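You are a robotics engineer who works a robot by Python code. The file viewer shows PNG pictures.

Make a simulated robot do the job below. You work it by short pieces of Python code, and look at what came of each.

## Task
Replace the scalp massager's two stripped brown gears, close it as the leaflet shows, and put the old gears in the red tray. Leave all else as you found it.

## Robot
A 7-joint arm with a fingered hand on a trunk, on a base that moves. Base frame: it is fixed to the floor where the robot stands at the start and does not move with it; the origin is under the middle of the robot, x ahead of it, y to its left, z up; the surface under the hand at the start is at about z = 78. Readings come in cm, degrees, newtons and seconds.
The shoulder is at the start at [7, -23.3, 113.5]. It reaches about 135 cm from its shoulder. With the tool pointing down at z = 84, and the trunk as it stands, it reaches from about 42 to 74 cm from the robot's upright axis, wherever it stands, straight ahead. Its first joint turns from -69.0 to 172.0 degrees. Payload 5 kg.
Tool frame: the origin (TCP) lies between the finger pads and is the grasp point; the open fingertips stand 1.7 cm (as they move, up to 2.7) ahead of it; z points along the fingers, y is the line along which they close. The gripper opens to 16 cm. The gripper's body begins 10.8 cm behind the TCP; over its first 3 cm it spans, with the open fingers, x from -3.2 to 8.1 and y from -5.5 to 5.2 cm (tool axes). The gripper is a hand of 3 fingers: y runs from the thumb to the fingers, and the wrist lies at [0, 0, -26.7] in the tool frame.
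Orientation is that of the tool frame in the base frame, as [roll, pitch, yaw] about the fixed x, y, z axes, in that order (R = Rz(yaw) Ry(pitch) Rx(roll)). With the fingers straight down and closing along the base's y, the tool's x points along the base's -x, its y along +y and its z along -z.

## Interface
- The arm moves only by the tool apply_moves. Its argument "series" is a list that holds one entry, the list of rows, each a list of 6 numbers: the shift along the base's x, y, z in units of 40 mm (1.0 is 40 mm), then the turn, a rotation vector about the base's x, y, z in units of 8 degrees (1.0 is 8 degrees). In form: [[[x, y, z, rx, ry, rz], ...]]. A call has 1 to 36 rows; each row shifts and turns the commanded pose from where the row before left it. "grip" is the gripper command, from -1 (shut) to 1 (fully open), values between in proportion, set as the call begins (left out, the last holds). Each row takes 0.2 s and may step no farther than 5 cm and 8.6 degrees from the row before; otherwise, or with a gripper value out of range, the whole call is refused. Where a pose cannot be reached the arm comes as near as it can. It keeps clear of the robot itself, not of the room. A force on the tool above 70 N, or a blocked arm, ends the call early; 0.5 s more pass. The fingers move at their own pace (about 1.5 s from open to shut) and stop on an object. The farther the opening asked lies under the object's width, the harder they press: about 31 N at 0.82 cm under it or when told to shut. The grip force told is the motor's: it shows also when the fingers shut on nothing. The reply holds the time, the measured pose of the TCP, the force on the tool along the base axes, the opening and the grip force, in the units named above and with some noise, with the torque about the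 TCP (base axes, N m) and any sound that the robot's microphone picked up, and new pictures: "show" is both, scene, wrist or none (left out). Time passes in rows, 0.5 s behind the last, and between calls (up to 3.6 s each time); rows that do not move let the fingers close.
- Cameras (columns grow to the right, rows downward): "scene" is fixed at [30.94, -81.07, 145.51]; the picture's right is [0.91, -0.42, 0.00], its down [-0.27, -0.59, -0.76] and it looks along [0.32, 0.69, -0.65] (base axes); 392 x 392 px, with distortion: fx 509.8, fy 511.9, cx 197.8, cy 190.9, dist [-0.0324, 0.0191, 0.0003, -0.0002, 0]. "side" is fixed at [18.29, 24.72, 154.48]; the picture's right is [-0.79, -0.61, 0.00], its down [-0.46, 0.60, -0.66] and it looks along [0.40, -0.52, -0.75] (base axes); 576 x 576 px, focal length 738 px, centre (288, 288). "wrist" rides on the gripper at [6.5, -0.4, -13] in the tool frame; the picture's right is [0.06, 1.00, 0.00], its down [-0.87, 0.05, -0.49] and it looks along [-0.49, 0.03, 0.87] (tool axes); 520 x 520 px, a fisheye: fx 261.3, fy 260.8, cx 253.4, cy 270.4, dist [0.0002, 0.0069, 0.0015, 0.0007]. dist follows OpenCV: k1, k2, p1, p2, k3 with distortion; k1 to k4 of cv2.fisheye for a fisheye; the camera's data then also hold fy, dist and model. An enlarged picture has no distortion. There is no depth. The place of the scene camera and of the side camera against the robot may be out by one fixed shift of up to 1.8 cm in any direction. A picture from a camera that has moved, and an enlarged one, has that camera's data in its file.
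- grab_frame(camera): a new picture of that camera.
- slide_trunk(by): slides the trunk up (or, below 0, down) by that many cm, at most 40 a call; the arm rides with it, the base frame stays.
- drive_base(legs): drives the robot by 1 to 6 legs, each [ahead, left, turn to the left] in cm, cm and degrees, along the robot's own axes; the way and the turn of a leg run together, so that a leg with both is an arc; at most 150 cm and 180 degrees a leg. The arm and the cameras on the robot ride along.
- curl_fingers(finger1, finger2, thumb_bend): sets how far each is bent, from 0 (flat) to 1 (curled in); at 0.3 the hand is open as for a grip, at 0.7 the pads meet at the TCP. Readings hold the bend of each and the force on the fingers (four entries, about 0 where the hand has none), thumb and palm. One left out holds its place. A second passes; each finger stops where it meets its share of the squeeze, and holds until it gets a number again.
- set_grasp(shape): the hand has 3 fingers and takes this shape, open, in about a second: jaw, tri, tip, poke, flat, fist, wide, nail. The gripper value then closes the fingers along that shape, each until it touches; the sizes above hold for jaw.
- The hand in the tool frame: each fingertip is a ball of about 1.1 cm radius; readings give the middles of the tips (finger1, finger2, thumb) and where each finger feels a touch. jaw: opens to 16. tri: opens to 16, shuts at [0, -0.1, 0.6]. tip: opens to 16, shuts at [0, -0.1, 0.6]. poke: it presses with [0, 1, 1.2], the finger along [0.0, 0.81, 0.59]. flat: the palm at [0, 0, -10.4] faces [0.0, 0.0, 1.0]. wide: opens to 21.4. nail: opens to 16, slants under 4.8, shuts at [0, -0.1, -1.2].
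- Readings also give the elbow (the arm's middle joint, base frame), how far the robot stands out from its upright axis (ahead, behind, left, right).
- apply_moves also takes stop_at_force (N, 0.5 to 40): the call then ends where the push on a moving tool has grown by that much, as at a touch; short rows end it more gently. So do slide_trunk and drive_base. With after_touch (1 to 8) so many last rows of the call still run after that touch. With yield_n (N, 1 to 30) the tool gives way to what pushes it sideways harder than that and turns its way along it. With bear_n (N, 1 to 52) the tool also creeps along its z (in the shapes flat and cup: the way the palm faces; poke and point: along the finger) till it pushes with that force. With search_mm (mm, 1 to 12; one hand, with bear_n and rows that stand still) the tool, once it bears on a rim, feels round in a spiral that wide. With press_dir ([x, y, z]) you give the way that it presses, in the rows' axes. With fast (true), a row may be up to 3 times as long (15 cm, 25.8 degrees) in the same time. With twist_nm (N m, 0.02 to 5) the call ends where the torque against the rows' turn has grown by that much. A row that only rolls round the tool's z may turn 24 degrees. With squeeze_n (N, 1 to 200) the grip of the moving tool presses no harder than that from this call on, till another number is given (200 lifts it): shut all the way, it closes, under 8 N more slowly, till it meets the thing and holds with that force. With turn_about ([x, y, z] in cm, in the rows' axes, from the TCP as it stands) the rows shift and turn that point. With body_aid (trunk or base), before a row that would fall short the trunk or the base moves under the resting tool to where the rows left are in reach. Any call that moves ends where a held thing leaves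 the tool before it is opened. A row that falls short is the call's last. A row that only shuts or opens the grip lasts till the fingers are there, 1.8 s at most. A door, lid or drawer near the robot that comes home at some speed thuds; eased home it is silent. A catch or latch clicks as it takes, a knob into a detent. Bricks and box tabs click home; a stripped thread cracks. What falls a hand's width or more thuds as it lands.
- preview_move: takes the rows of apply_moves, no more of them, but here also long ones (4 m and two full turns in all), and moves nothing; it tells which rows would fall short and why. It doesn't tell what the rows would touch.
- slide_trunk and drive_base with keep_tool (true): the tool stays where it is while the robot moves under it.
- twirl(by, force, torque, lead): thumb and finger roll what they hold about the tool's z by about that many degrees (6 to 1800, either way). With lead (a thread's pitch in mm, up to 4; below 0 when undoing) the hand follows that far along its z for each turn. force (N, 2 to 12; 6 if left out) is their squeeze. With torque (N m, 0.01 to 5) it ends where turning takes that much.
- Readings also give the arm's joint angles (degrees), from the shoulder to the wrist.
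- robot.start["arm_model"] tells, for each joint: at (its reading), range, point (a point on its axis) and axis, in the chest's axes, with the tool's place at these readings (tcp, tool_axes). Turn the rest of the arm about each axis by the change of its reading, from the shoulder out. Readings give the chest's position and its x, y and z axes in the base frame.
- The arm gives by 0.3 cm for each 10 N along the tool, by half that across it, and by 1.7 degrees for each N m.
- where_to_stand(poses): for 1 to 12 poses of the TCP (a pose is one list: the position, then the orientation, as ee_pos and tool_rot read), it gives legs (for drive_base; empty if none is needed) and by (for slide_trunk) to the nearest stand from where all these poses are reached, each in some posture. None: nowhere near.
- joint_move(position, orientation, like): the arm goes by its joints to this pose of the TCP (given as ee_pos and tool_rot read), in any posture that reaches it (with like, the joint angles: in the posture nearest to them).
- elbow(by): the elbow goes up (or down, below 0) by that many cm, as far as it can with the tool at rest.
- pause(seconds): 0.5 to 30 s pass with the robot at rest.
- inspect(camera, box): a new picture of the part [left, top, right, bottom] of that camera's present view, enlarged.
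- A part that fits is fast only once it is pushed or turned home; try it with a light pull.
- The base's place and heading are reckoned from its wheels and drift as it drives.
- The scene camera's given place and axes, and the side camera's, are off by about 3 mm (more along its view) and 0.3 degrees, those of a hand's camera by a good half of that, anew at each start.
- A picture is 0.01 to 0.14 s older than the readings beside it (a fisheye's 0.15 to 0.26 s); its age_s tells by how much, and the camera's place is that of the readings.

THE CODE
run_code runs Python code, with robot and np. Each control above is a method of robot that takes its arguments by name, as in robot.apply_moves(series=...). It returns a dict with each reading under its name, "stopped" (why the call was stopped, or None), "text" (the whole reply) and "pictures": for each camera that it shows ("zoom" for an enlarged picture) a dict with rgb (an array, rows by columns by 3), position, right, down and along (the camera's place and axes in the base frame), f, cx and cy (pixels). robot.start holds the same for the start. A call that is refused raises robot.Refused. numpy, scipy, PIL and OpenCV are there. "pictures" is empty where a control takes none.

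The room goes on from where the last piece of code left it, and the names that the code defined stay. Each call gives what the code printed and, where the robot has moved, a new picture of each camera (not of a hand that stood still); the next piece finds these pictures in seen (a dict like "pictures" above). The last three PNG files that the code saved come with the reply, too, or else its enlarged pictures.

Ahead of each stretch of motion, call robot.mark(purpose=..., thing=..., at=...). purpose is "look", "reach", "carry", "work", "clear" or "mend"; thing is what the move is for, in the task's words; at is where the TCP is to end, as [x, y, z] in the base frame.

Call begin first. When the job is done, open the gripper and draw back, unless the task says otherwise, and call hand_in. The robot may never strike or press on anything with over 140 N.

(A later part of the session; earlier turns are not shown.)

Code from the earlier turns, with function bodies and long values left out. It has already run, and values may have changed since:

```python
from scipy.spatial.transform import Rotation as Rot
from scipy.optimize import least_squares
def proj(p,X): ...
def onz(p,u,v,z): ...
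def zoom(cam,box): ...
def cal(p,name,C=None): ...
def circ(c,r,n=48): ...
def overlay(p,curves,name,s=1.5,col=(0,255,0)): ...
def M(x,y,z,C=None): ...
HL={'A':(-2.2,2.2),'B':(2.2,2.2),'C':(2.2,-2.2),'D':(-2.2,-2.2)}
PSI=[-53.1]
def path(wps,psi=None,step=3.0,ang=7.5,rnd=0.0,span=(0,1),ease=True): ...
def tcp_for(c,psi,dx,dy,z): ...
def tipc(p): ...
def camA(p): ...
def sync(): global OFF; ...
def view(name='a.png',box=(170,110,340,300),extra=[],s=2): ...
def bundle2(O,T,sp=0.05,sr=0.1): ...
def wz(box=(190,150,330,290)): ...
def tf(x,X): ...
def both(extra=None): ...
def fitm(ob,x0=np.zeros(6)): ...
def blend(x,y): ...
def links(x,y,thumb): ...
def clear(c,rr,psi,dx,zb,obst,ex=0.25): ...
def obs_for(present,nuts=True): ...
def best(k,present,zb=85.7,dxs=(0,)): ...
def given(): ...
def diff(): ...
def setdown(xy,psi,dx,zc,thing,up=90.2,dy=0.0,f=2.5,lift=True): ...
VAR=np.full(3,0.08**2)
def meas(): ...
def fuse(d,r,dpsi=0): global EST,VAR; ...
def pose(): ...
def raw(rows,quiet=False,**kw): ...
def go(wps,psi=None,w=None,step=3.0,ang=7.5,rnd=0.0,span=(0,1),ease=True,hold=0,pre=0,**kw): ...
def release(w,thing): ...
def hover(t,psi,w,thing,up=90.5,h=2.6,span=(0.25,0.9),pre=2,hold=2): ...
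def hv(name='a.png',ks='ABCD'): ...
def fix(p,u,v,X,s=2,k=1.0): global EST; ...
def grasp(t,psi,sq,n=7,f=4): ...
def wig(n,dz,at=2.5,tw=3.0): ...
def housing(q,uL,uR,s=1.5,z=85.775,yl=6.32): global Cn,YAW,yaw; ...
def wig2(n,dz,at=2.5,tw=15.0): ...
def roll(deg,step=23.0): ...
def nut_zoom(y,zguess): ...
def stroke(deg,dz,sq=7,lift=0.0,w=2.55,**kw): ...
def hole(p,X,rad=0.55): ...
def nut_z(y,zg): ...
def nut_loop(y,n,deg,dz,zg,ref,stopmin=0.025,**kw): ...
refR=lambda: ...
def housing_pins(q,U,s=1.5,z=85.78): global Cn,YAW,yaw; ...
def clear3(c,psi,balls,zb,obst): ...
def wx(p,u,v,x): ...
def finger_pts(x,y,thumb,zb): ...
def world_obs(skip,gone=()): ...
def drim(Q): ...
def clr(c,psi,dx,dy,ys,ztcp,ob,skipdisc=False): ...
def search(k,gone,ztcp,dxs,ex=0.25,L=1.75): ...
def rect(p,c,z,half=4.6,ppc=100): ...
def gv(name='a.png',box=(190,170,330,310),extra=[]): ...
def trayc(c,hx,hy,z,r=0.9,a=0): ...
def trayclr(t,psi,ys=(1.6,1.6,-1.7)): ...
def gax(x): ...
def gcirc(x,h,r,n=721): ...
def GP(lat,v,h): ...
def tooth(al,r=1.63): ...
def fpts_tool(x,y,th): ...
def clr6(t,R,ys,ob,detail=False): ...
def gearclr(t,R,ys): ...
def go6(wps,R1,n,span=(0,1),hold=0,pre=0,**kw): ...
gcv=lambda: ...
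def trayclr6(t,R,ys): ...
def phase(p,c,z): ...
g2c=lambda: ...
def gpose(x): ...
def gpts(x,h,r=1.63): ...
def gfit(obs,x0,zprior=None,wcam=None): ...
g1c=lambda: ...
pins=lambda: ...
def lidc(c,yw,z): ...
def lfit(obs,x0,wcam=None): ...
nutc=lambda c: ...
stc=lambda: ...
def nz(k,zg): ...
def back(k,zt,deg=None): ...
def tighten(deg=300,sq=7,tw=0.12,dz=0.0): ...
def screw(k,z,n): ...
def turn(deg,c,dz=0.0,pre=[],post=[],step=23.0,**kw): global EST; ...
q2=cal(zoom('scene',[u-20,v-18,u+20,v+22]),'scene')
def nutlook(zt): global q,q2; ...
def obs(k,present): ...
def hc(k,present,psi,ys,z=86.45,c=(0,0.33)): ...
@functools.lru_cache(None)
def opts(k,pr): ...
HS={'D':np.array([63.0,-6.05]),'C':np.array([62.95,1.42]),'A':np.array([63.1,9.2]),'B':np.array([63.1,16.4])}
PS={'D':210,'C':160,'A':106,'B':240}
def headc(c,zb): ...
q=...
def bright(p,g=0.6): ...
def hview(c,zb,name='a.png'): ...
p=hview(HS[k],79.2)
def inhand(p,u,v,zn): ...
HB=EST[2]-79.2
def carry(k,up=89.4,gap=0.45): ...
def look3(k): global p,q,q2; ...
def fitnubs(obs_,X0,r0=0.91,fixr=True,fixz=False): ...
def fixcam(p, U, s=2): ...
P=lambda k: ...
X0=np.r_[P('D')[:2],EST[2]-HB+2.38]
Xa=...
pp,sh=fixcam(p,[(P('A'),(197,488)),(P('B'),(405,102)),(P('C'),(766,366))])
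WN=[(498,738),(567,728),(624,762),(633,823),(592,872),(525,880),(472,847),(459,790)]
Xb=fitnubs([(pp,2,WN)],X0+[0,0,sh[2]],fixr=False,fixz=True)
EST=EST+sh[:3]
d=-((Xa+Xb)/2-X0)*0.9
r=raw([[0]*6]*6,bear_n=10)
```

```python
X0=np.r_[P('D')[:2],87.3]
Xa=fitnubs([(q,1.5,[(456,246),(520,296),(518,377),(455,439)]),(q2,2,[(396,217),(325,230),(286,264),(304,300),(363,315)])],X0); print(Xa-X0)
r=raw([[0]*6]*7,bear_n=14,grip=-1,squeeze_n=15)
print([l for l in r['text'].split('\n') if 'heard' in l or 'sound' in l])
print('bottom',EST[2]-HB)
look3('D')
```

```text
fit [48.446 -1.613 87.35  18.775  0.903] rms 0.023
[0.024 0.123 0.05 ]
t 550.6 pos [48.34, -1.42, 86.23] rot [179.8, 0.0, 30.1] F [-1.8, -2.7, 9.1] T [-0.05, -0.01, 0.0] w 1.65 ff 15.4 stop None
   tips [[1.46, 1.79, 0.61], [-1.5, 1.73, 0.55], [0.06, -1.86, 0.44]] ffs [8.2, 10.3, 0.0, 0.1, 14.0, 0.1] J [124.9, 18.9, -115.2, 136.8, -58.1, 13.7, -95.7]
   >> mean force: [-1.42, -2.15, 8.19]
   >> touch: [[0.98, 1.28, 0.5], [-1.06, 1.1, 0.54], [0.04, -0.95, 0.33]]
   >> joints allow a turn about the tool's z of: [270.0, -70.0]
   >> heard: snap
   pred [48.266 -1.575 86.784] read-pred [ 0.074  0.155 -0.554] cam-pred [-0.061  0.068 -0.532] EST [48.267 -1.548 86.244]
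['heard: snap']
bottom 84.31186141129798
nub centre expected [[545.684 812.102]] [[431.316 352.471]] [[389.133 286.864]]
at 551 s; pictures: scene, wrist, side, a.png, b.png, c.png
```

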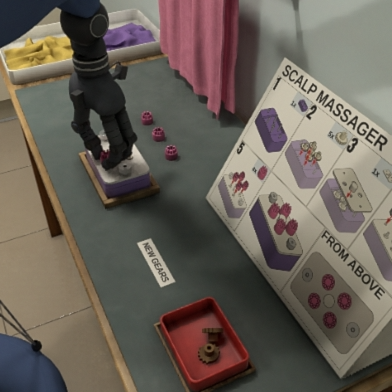

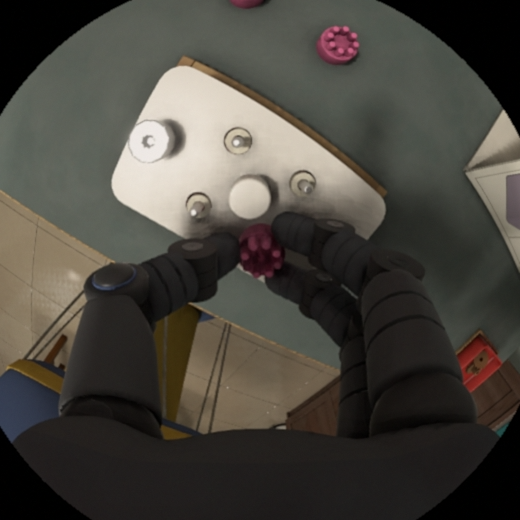

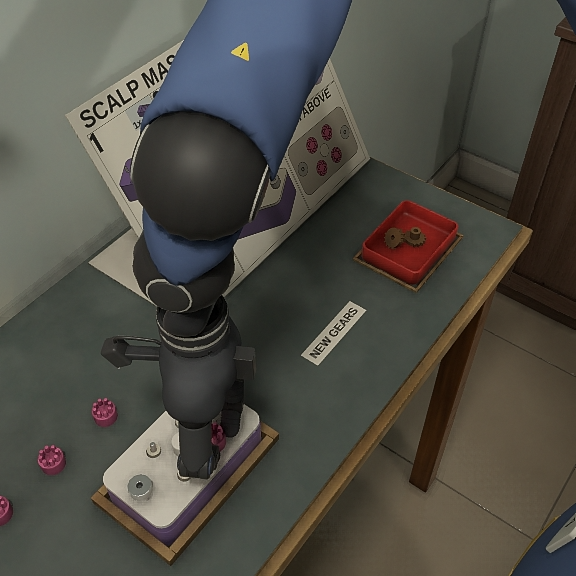

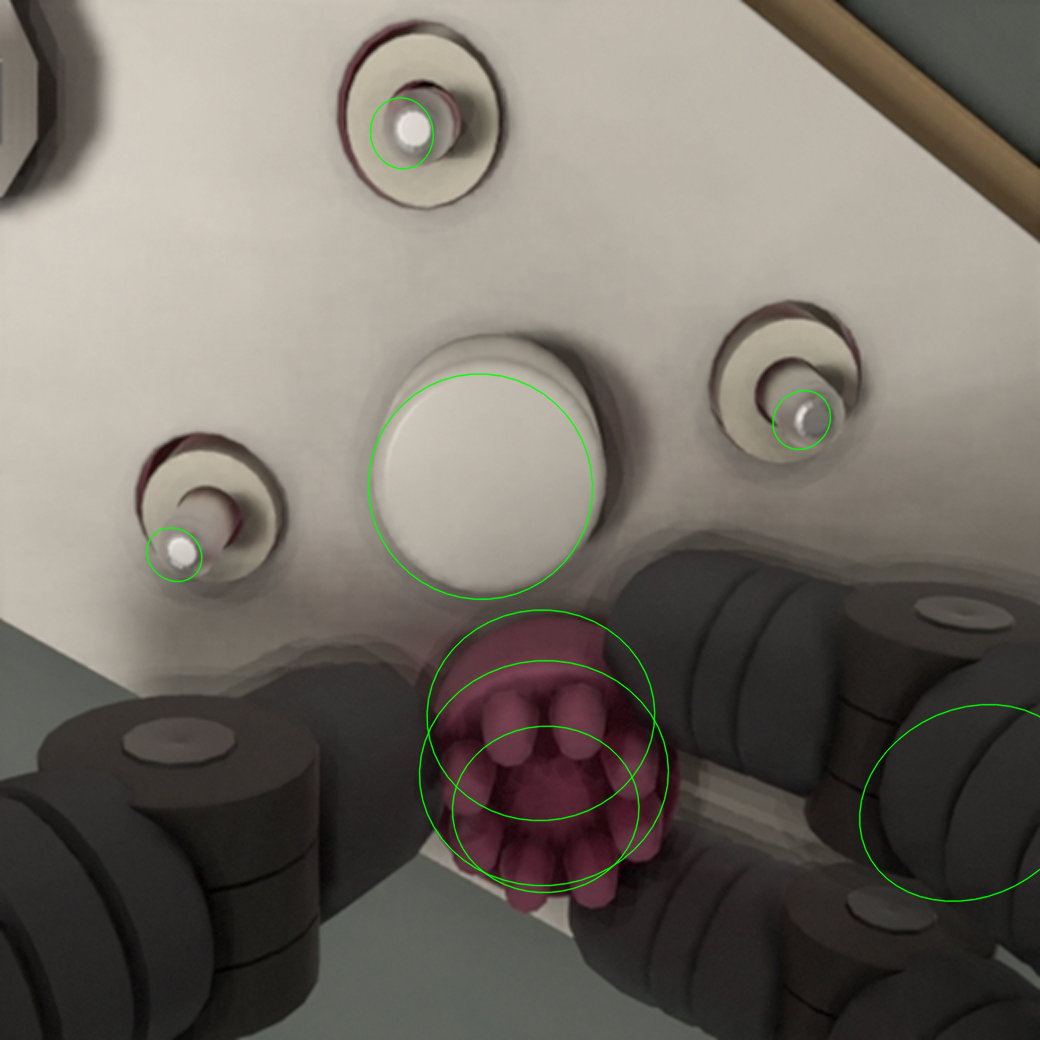

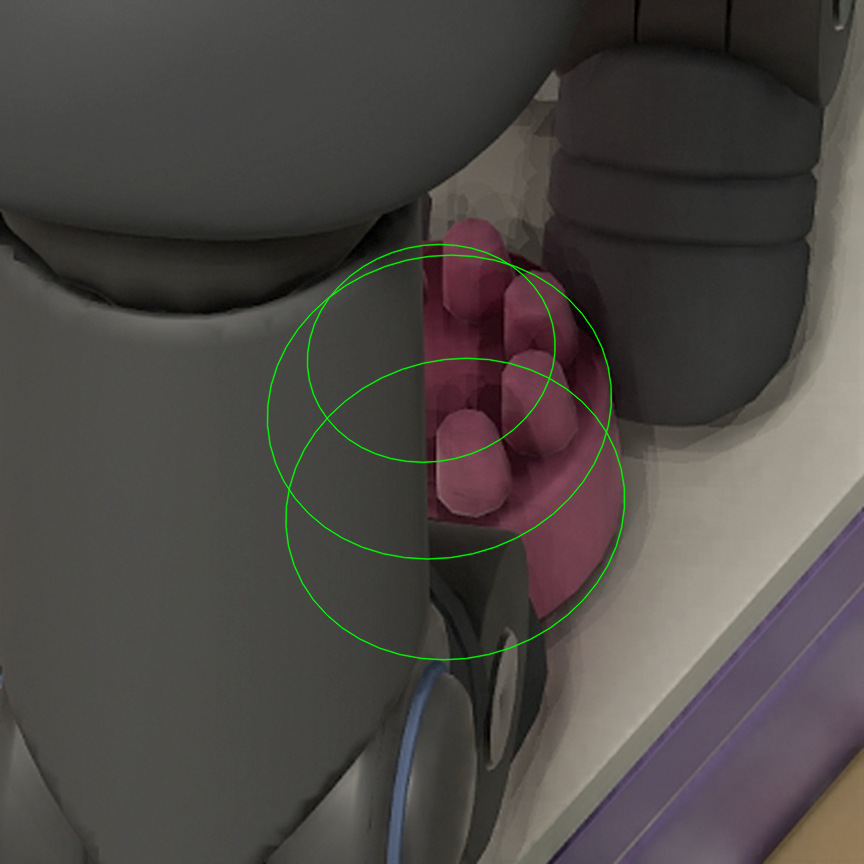

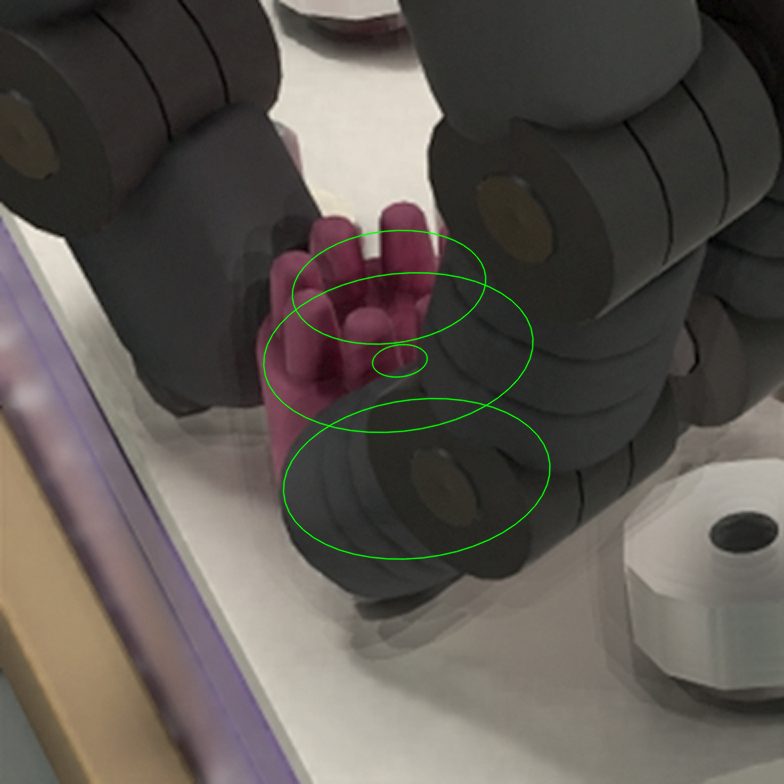

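```python
X0=np.r_[P('D')[:2],87.0]
Xa=fitnubs([(q,1.5,[(469,244),(531,296),(529,376),(465,434)]),(q2,2,[(403,215),(333,229),(294,264),(311,303),(369,321)])],X0); print(Xa-X0)
r=raw([[0,0,0.11/4,0,0,0]]*4+[[0]*6]*3)
print(r['mean force'],[l for l in r['text'].split('\n') if 'heard' in l])
```

```text
fit [48.442 -1.683 86.902 18.037  0.906] rms 0.013
[ 0.019  0.052 -0.098]
t 552.3 pos [48.3, -1.56, 86.44] rot [179.8, 0.0, 30.1] F [1.9, 0.2, 0.7] T [0.01, -0.01, 0.0] w 1.58 ff 10.3 stop None
   tips [[1.53, 1.84, 0.69], [-1.58, 1.75, 0.54], [-0.01, -1.82, 0.49]] ffs [8.4, 6.0, 0.0, 0.0, 9.7, 0.1] J [125.0, 19.0, -115.0, 136.9, -58.2, 13.9, -95.6]
   >> mean force: [-0.5, -0.47, 1.23]
   >> touch: [[1.01, 1.32, 0.49], [-0.99, 1.14, 0.49], [0.13, -0.97, 0.41]]
   >> joints allow a turn about the tool's z of: [270.0, -70.0]
   pred [48.267 -1.548 86.684] read-pred [ 0.033 -0.012 -0.244] cam-pred [ 0.017  0.041 -0.372] EST [48.273 -1.544 86.523]
[-0.5, -0.47, 1.23] []
at 552 s; pictures: scene, wrist, side
```

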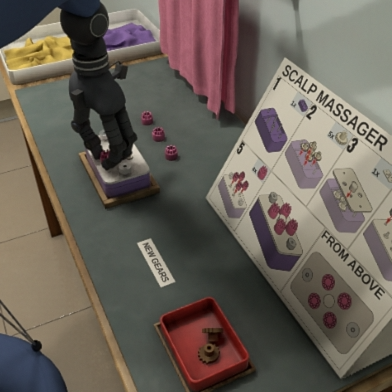

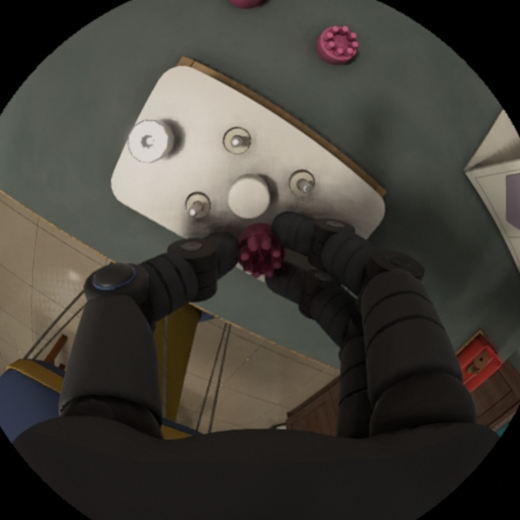

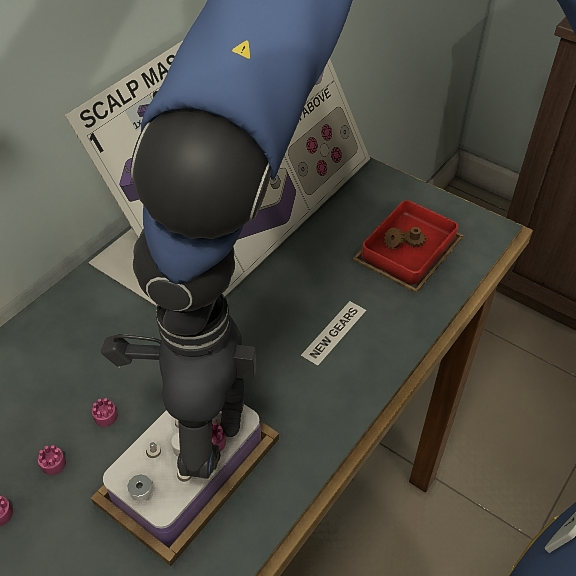

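```python
r=raw([[0,0,0.1/4,0,0,0]]*2+[[0]*6]*3)
print(r['mean force'],[l for l in r['text'].split('\n') if 'heard' in l])
look3('D')
```

```text
t 553.4 pos [48.3, -1.48, 86.46] rot [179.9, 0.1, 30.1] F [0.7, -1.4, -3.4] T [-0.04, 0.04, -0.02] w 1.56 ff 15.0 stop None
   tips [[1.53, 1.84, 0.69], [-1.58, 1.75, 0.54], [-0.01, -1.82, 0.49]] ffs [9.2, 8.1, 0.0, 0.1, 12.9, 0.0] J [125.1, 19.0, -114.9, 136.9, -58.2, 14.0, -95.7]
   >> mean force: [0.61, -0.76, -2.28]
   >> touch: [[1.03, 1.28, 0.56], [-1.03, 1.06, 0.51], [0.08, -0.97, 0.55]]
   >> joints allow a turn about the tool's z of: [270.0, -70.0]
   pred [48.273 -1.544 86.723] read-pred [ 0.027  0.064 -0.263] cam-pred [-0.02  -0.025 -0.321] EST [48.274 -1.539 86.613]
[0.61, -0.76, -2.28] []
nub centre expected [[545.902 813.117]] [[427.482 341.288]] [[384.741 295.668]]
at 553 s; pictures: scene, wrist, side, a.png, b.png, c.png
```

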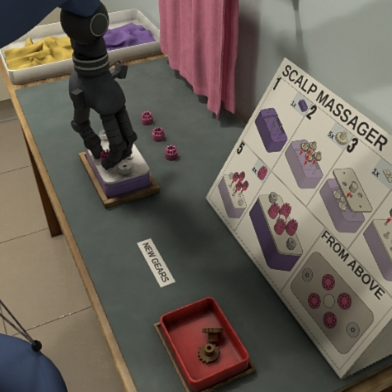

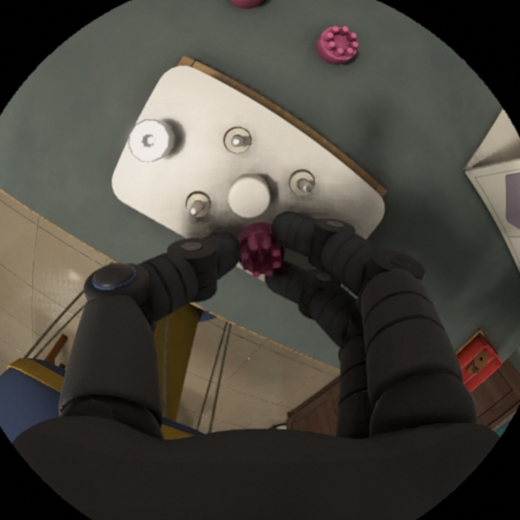

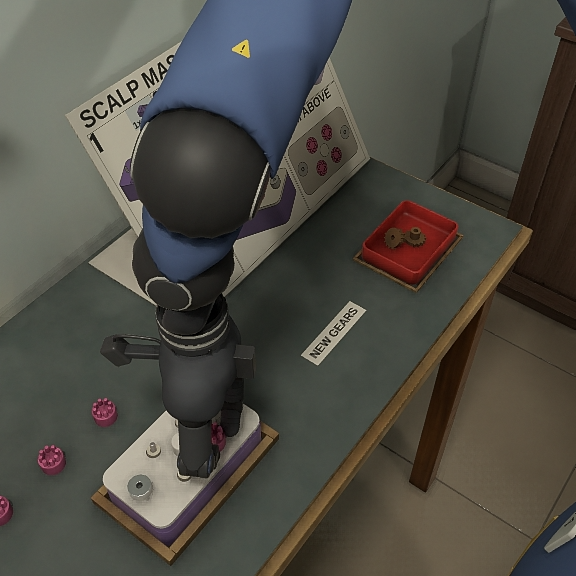

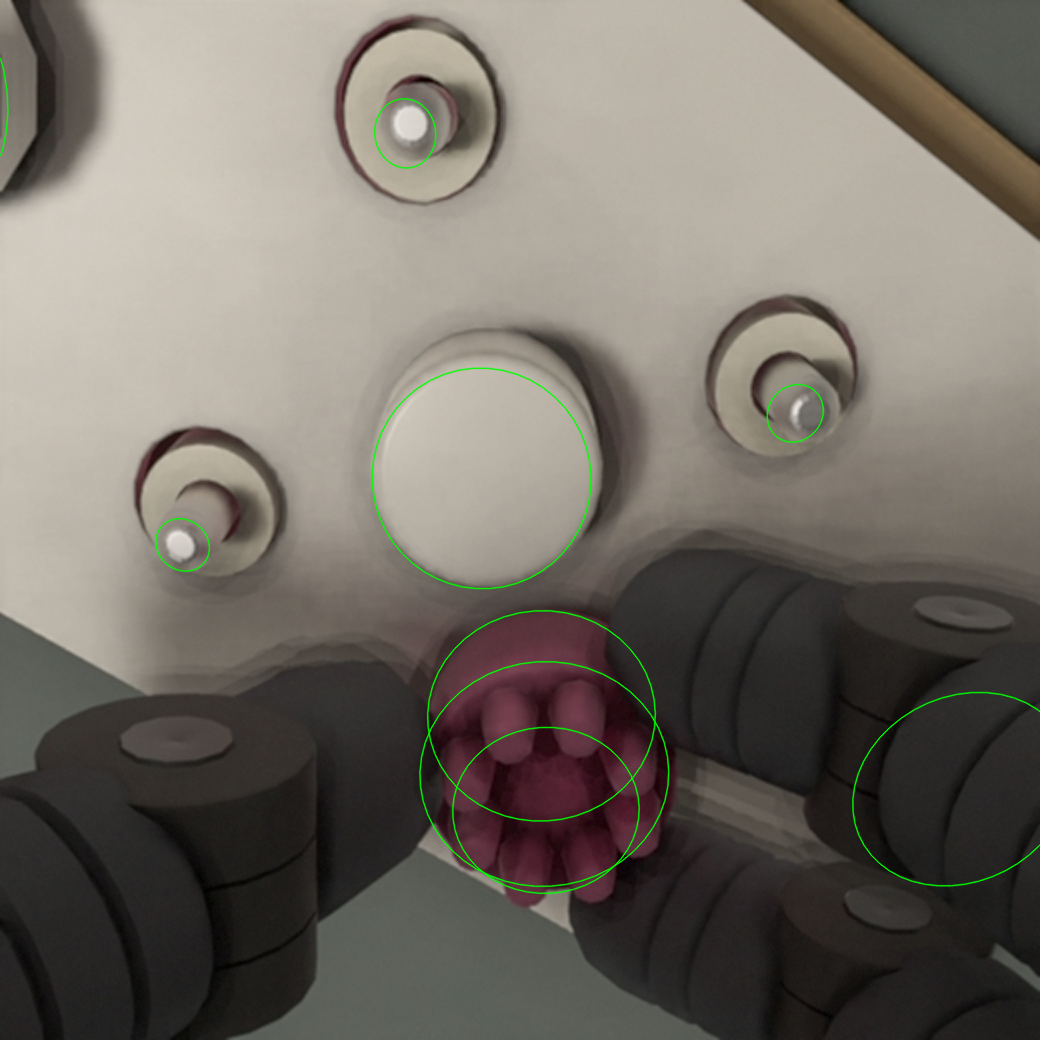

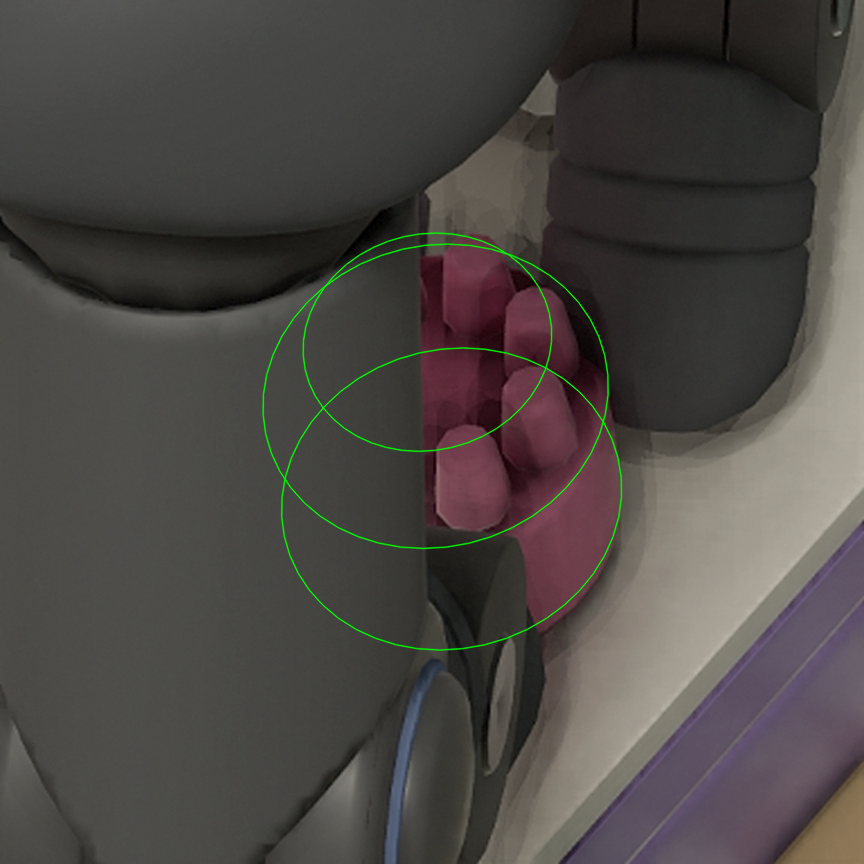

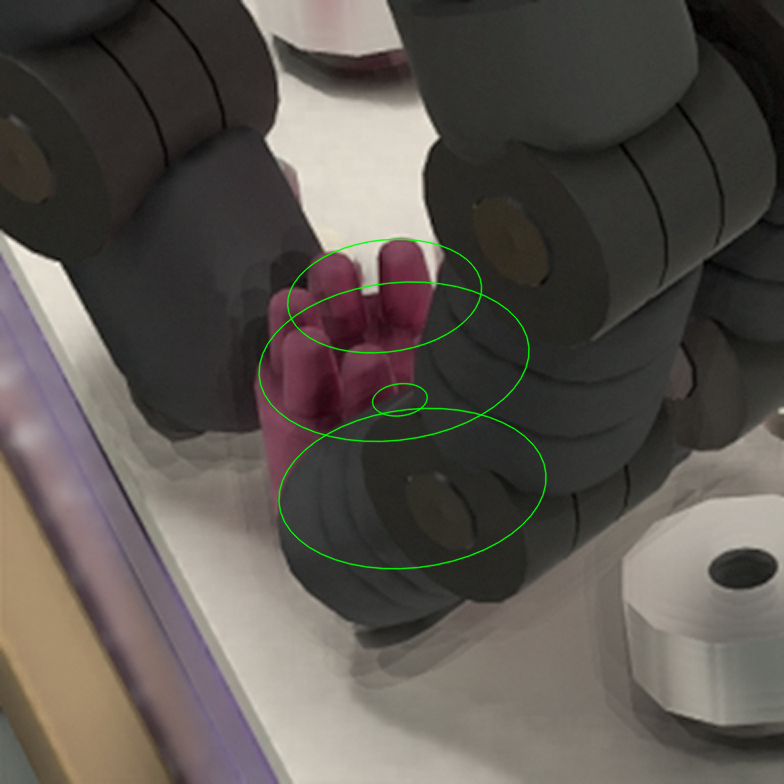

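```python
def letgo(w=2.35,z=89.2):
    robot.mark(purpose='clear',thing='massage head',at=[float(EST[0]),float(EST[1]),z])
    r=go([[EST[0],EST[1],z]],PSI[0],w=w,step=1.2,pre=3,squeeze_n=200)
    return r
def tohead(k,h=2.8):
    global p,q
    t=tcp_for(HS[k],PS[k],0.0,0.25,81.15)
    robot.mark(purpose='reach',thing='massage head',at=[float(x) for x in t])
    r=go([[EST[0],EST[1],90.0],[t[0],t[1],89.4],t+[0,0,h]],PS[k],w=2.9,step=2.6,ang=8.2,rnd=2.2,span=(0.05,0.85),hold=2)
    p=wz((170,110,340,300)); overlay(bright(p,0.7),tipc(p)+headc(HS[k],79.2),'a.png',2); print(proj(p,np.r_[HS[k],81.58])*2)
    q=cal(zoom('side',[120,380,250,510]),'side')
    overlay(q,[circ(M(*HL[k],85.78),0.27) for k in HL]+[circ(M(0,-6.33,85.775),1.2),circ(M(0,6.33,85.775),1.2)],'b.png',1.5)
    print({j:(proj(q,P(j))[0]*1.5).round(1) for j in HL})
    return r
r=letgo()
if not r['stopped']: r=tohead('C')
```

```text
t 555.7 pos [48.18, -1.4, 88.97] rot [179.8, 0.0, 30.1] F [0.4, -0.5, 0.5] T [0.0, 0.04, 0.01] w 2.34 ff 0.1 stop None
   tips [[1.46, 2.18, 0.72], [-1.51, 2.2, 0.63], [-0.01, -2.33, 0.46]] ffs [0.1, 0.0, 0.1, 0.0, 0.1, 0.1] J [127.1, 20.1, -113.2, 136.8, -59.0, 17.2, -95.8]
   >> joints allow a turn about the tool's z of: [270.0, -70.0]
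   pred [48.274 -1.539 89.2  ] read-pred [-0.094  0.139 -0.23 ] cam-pred [-0.02   0.012 -0.258] EST [48.258 -1.517 89.115]
t 558.0 pos [63.19, 1.66, 83.94] rot [-179.8, 0.0, -20.4] F [-0.8, -0.3, -0.5] T [-0.01, -0.03, -0.01] w 2.99 ff 0.0 stop None
   tips [[1.5, 2.5, 0.65], [-1.45, 2.61, 0.58], [-0.02, -2.52, 0.5]] ffs [0.0, 0.0, 0.1, 0.1, 0.0, 0.1] J [118.8, 17.0, -117.6, 117.4, -61.3, 16.0, -62.0]
   >> mean force: [0.17, 0.39, -0.3]
   >> joints allow a turn about the tool's z of: [230.0, -110.0]
   pred [63.036  1.655 83.95 ] read-pred [ 0.154  0.005 -0.01 ] cam-pred [-0.044 -0.145 -0.112] EST [63.073  1.608 83.909]
[[536.072 759.295]]
{'A': array([427.1, 579.8]), 'B': array([217.9, 425.6]), 'C': array([408.5, 230.8]), 'D': array([615.8, 376. ])}
at 558 s; pictures: scene, wrist, side, a.png, b.png
```

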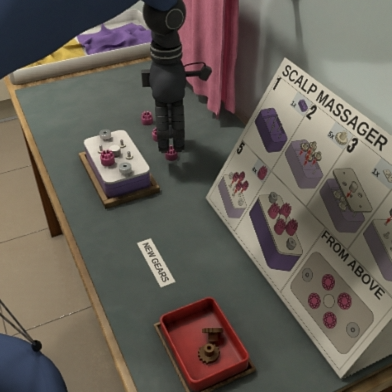

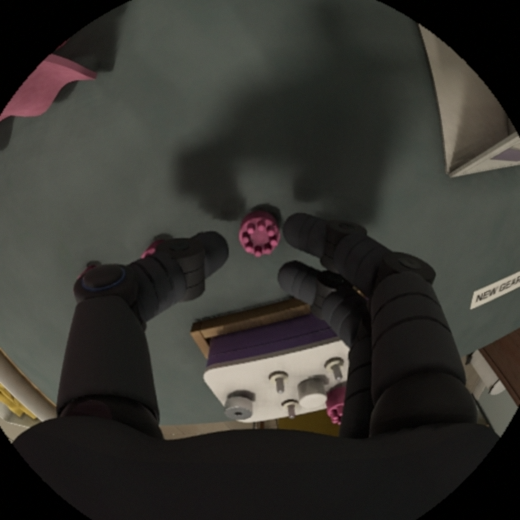

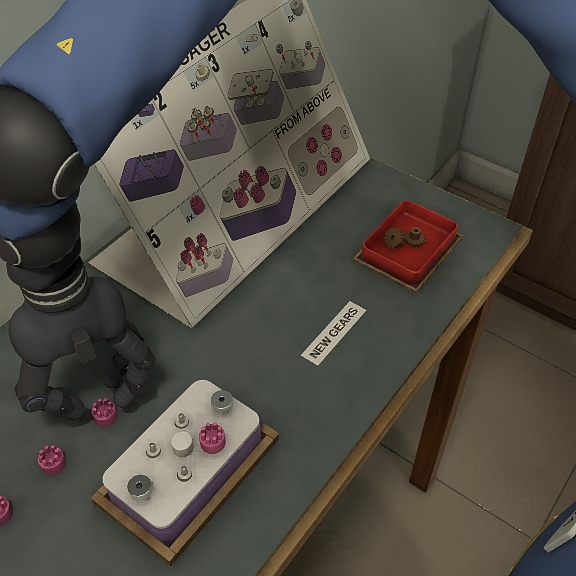

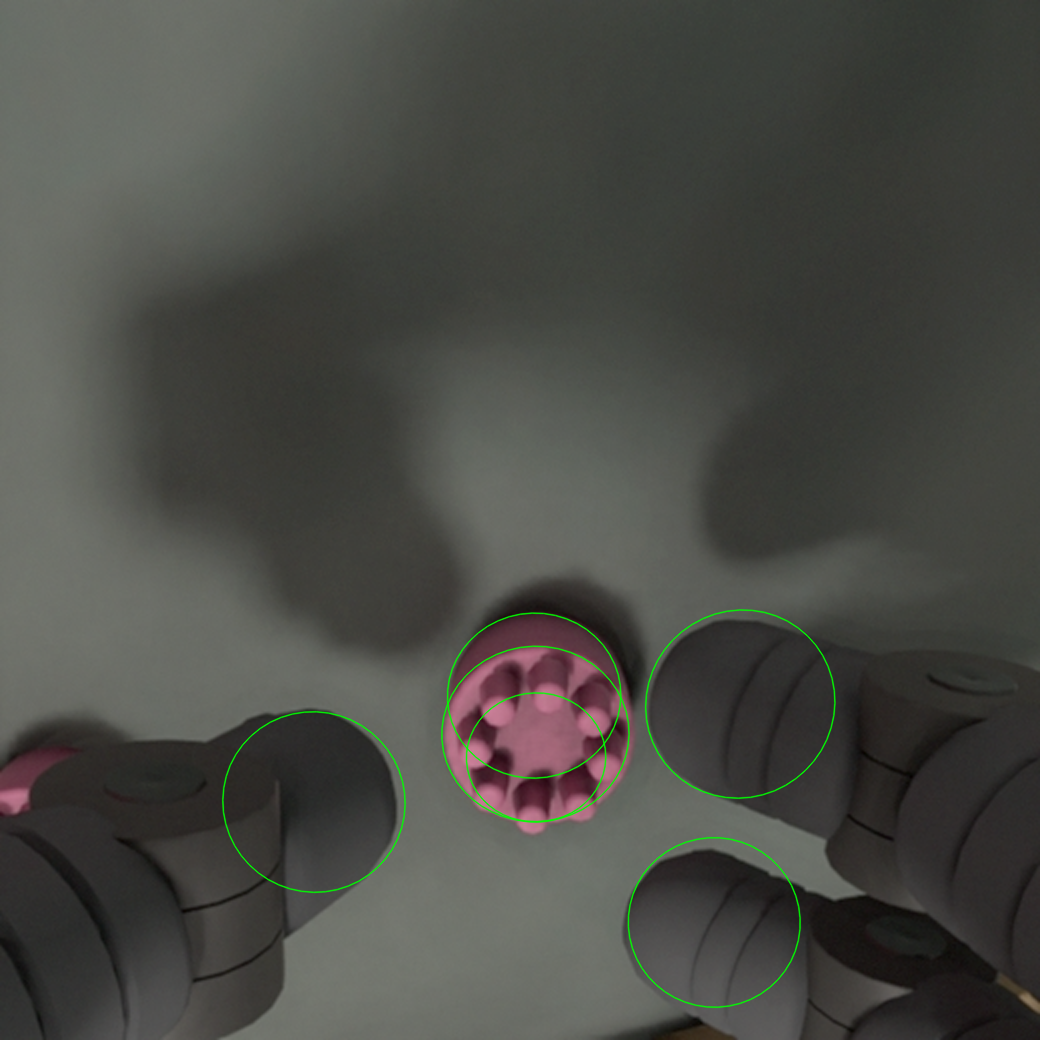

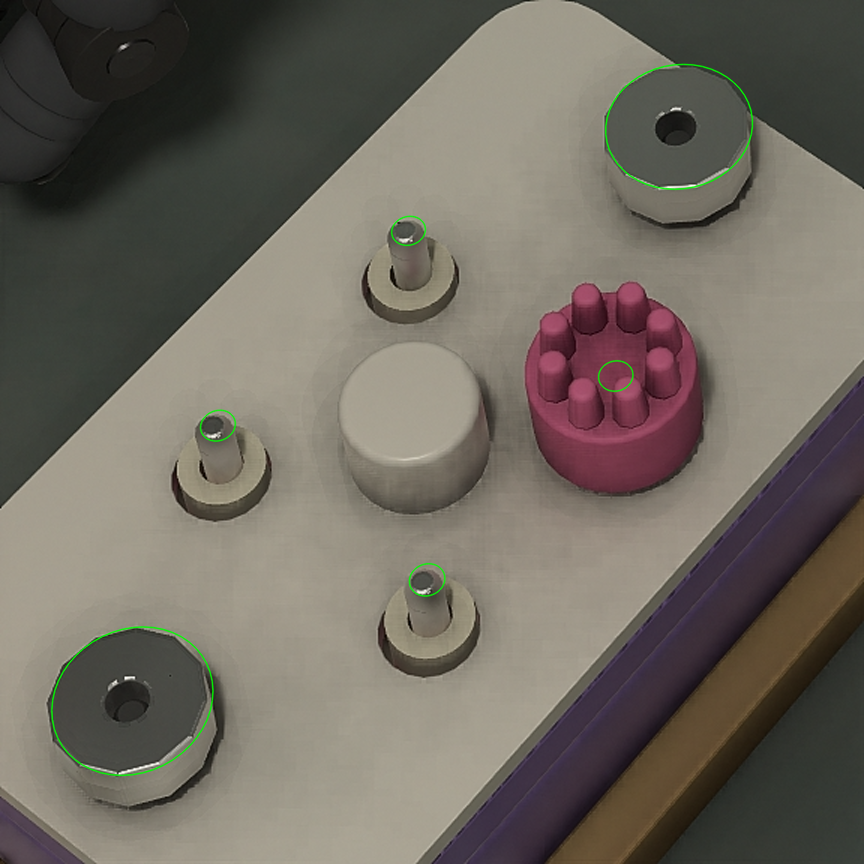

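```python
housing_pins(q,dict(A=(422.5,582.5),B=(212,427),C=(404,232)))
k='C'
hx=onz(p,540/2,758.4/2,81.58); print(hx); HS[k]=hx[:2]
t=tcp_for(HS[k],PS[k],0.0,0.28,81.18)
r=grasp(t,PS[k],10,n=7)
p=hview(HS[k],79.2)
```

```text
[50.636  0.558  0.   ] 0.6960483779909915 [ 0.015 -0.008 -0.016 -0.003  0.001  0.01  -0.013]
[62.947  1.365 81.58 ]
t 559.8 pos [63.02, 1.82, 81.25] rot [179.6, 0.3, -19.7] F [0.8, -0.1, -0.1] T [-0.02, 0.03, -0.01] w 2.99 ff 0.0 stop None
   tips [[1.5, 2.5, 0.65], [-1.45, 2.61, 0.58], [-0.02, -2.52, 0.5]] ffs [0.0, 0.0, 0.0, 0.0, 0.0, 0.0] J [117.1, 16.1, -119.0, 117.0, -60.4, 14.2, -62.4]
   >> joints allow a turn about the tool's z of: [240.0, -110.0]
   pred [63.043  1.628 81.18 ] read-pred [-0.023  0.192  0.07 ] cam-pred [-0.214 -0.05  -0.112] EST [62.989  1.66  81.17 ]
t 562.1 pos [63.02, 1.81, 81.23] rot [179.6, 0.1, -19.8] F [0.3, 0.3, 0.0] T [-0.03, -0.01, -0.02] w 1.81 ff 10.0 stop None
   tips [[1.53, 2.05, 0.59], [-1.5, 1.94, 0.6], [0.02, -1.91, 0.49]] ffs [4.9, 3.0, 0.0, 0.0, 7.9, 0.1] J [117.1, 16.1, -119.0, 117.0, -60.4, 14.2, -62.4]
   >> mean force: [0.04, 0.03, 0.14]
   >> touch: [[0.98, 1.43, 0.61], [-0.9, 1.32, 0.57], [0.1, -0.95, 0.52]]
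   >> joints allow a turn about the tool's z of: [240.0, -110.0]
   pred [62.989  1.66  81.17 ] read-pred [0.031 0.15  0.06 ] cam-pred [-0.115 -0.087 -0.145] EST [62.974  1.671 81.155]
nubs at [[467.816 709.757]]
at 562 s; pictures: scene, wrist, side, a.png
```

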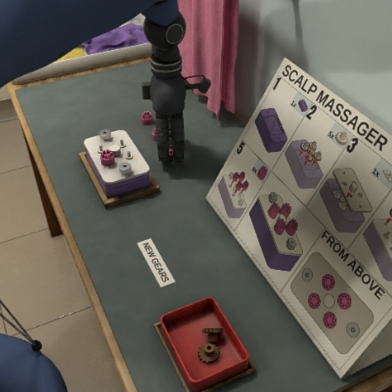

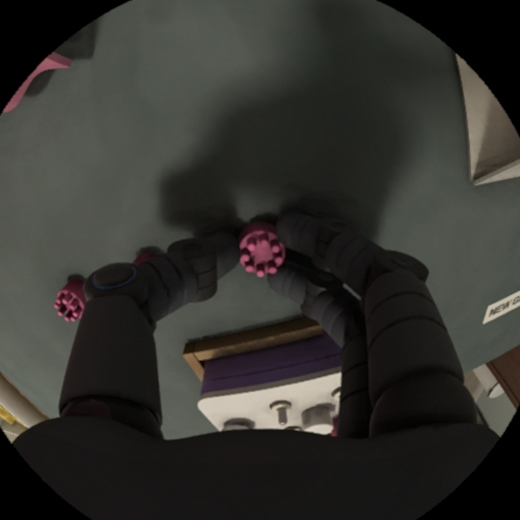

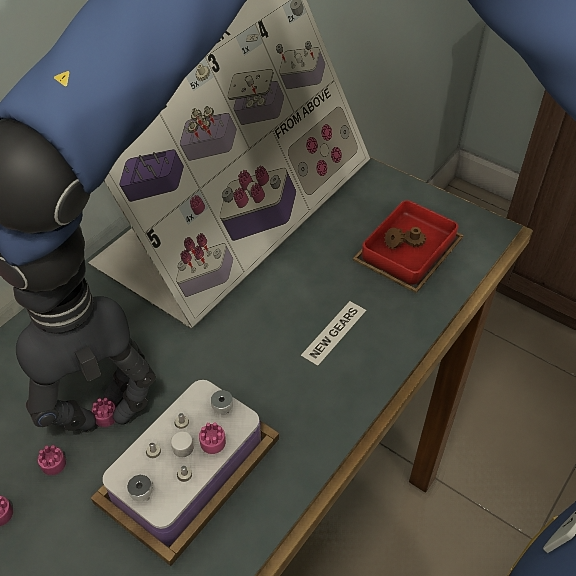

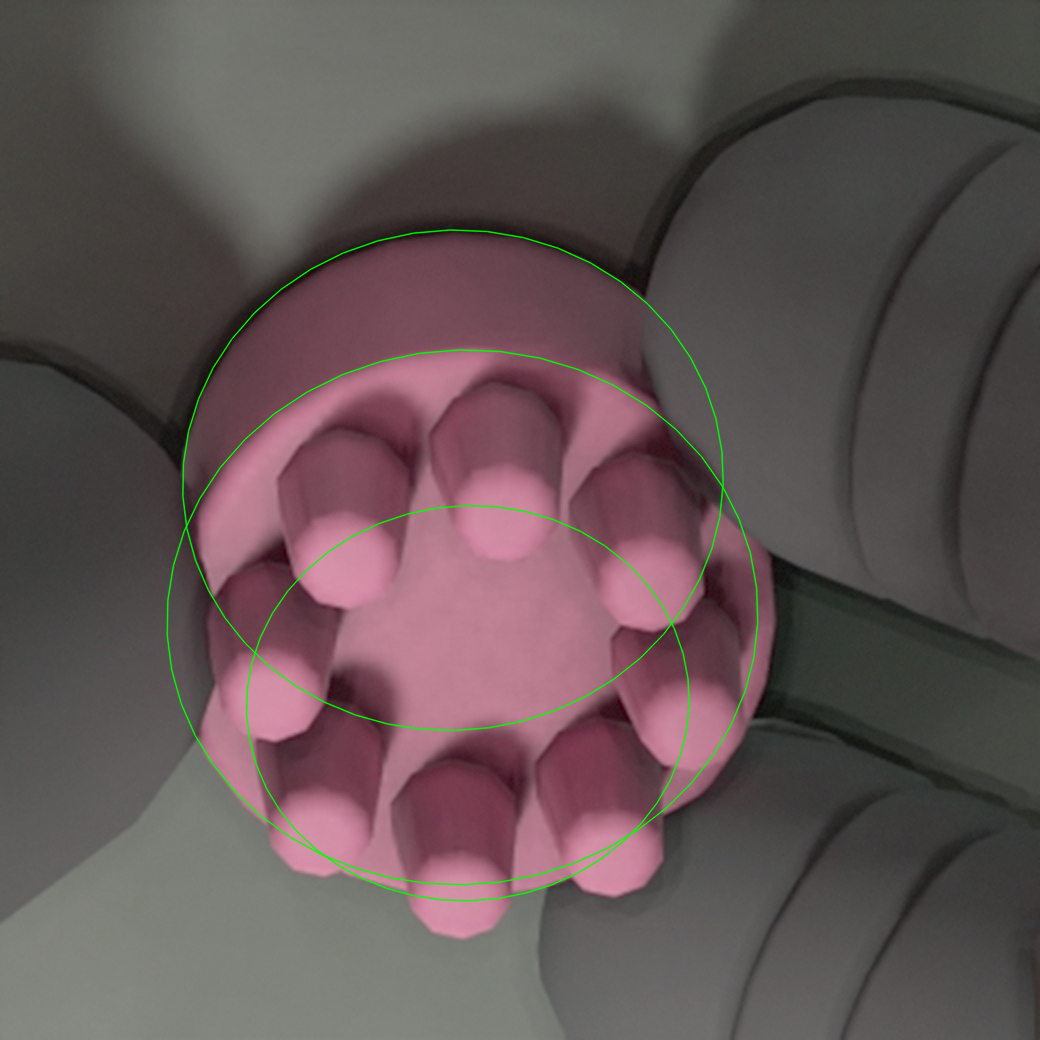

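```python
HC=inhand(p,479,706.7,81.58); HB=EST[2]-79.2
r=carry('C',gap=0.6); look3('C')
```

```text
in hand [ 0.095  0.347 -0.422]
t 564.7 pos [52.92, -1.19, 88.41] rot [-179.8, -0.1, -19.8] F [-0.4, 0.6, -0.3] T [0.05, 0.0, 0.0] w 1.78 ff 10.1 stop None
   tips [[1.53, 2.05, 0.59], [-1.5, 1.94, 0.6], [-0.03, -1.88, 0.5]] ffs [5.5, 3.3, 0.0, 0.0, 8.5, 0.1] J [123.7, 21.0, -113.0, 131.4, -62.2, 16.9, -51.9]
   >> mean force: [-0.44, -0.31, -0.34]
   >> touch: [[0.95, 1.4, 0.57], [-0.96, 1.33, 0.68], [0.09, -0.96, 0.54]]
   >> joints allow a turn about the tool's z of: [220.0, -120.0]
   pred [52.892 -1.256 88.335] read-pred [0.028 0.066 0.075] cam-pred [-0.088  0.033 -0.008] EST [52.876 -1.231 88.352]
nub centre expected [[558.227 805.021]] [[412.112 347.164]] [[380.784 289.886]]
at 565 s; pictures: scene, wrist, side, a.png, b.png, c.png
```

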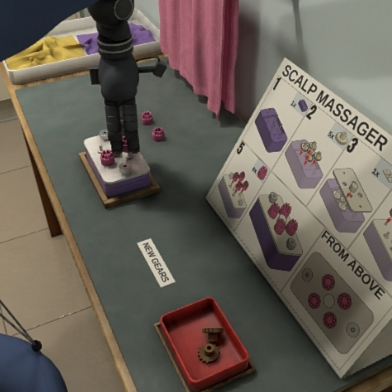

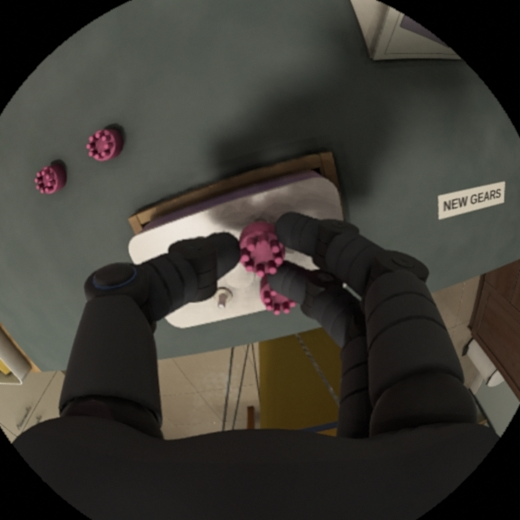

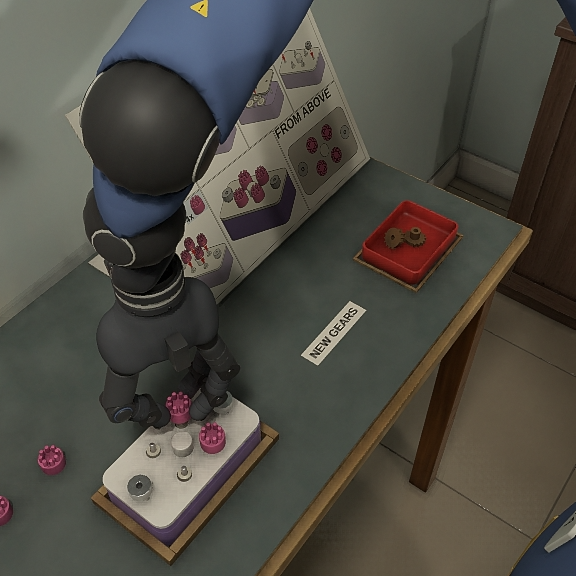

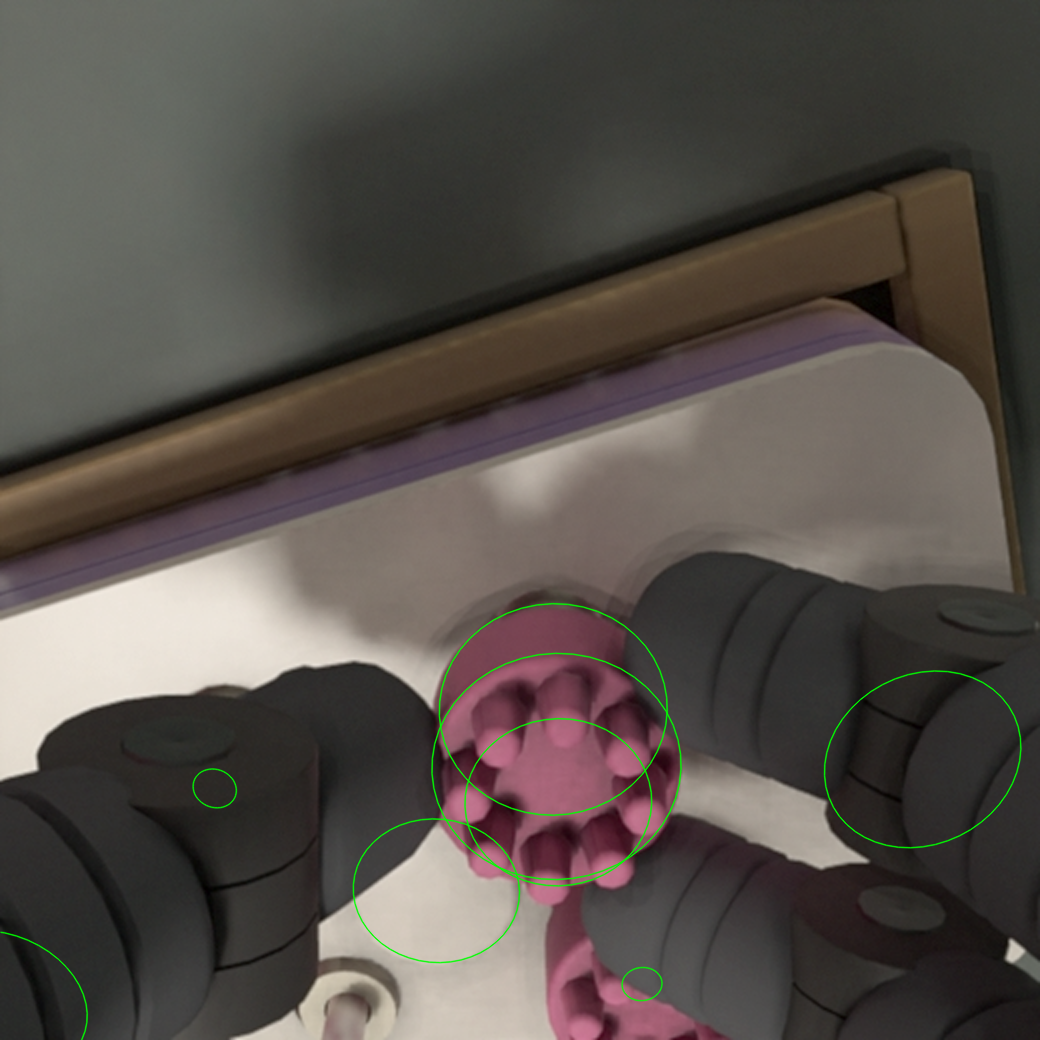

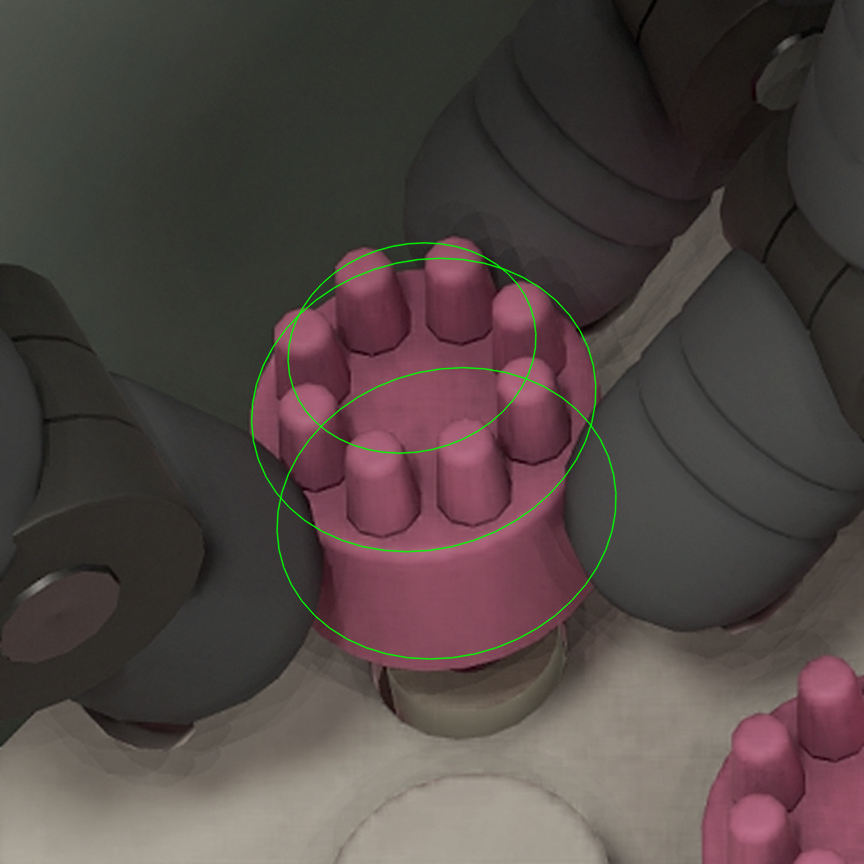

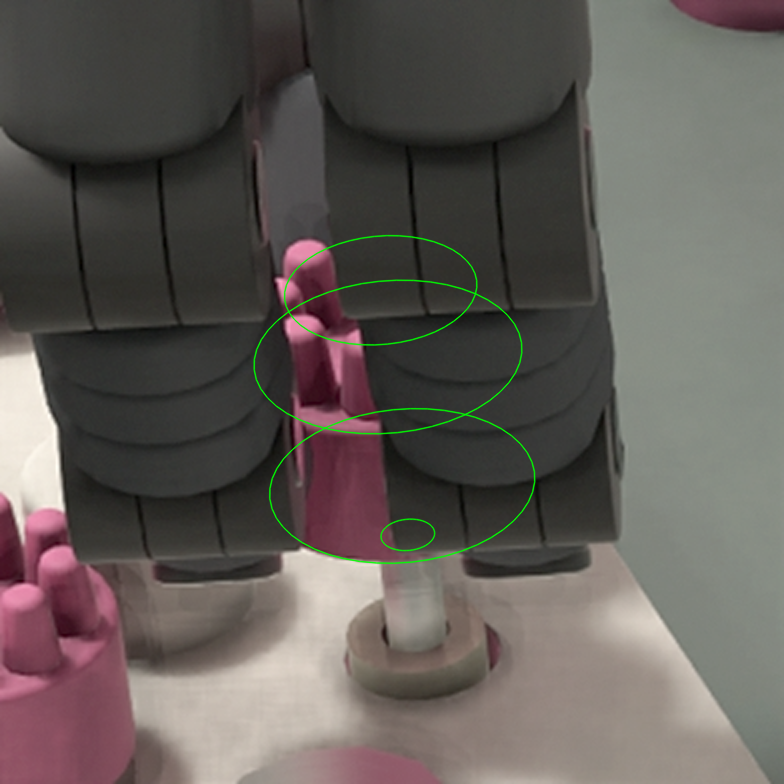

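```python
X0=np.r_[P('C')[:2],EST[2]-HB+2.38]
Xa=fitnubs([(q,1.5,[(453,261),(521,306),(526,382),(467,445),(375,456),(307,408),(303,333),(364,272)]),(q2,2,[(307,255),(304,328)])],X0); print(Xa-X0)
Xb=fitnubs([(p,2,[(565,729),(626,758),(642,816),(613,869),(548,886),(487,860),(463,803),(499,749)])],X0,fixz=True); print(Xb-X0)
```

```text
fit [52.78  -1.557 88.781 23.867  0.909] rms 0.007
[-0.082  0.058  0.004]
fit [52.816 -1.572 88.777 24.163  0.909] rms 0.013
[-0.047  0.043 -0.   ]
at 565 s; pictures: none, as the robot has not moved
```

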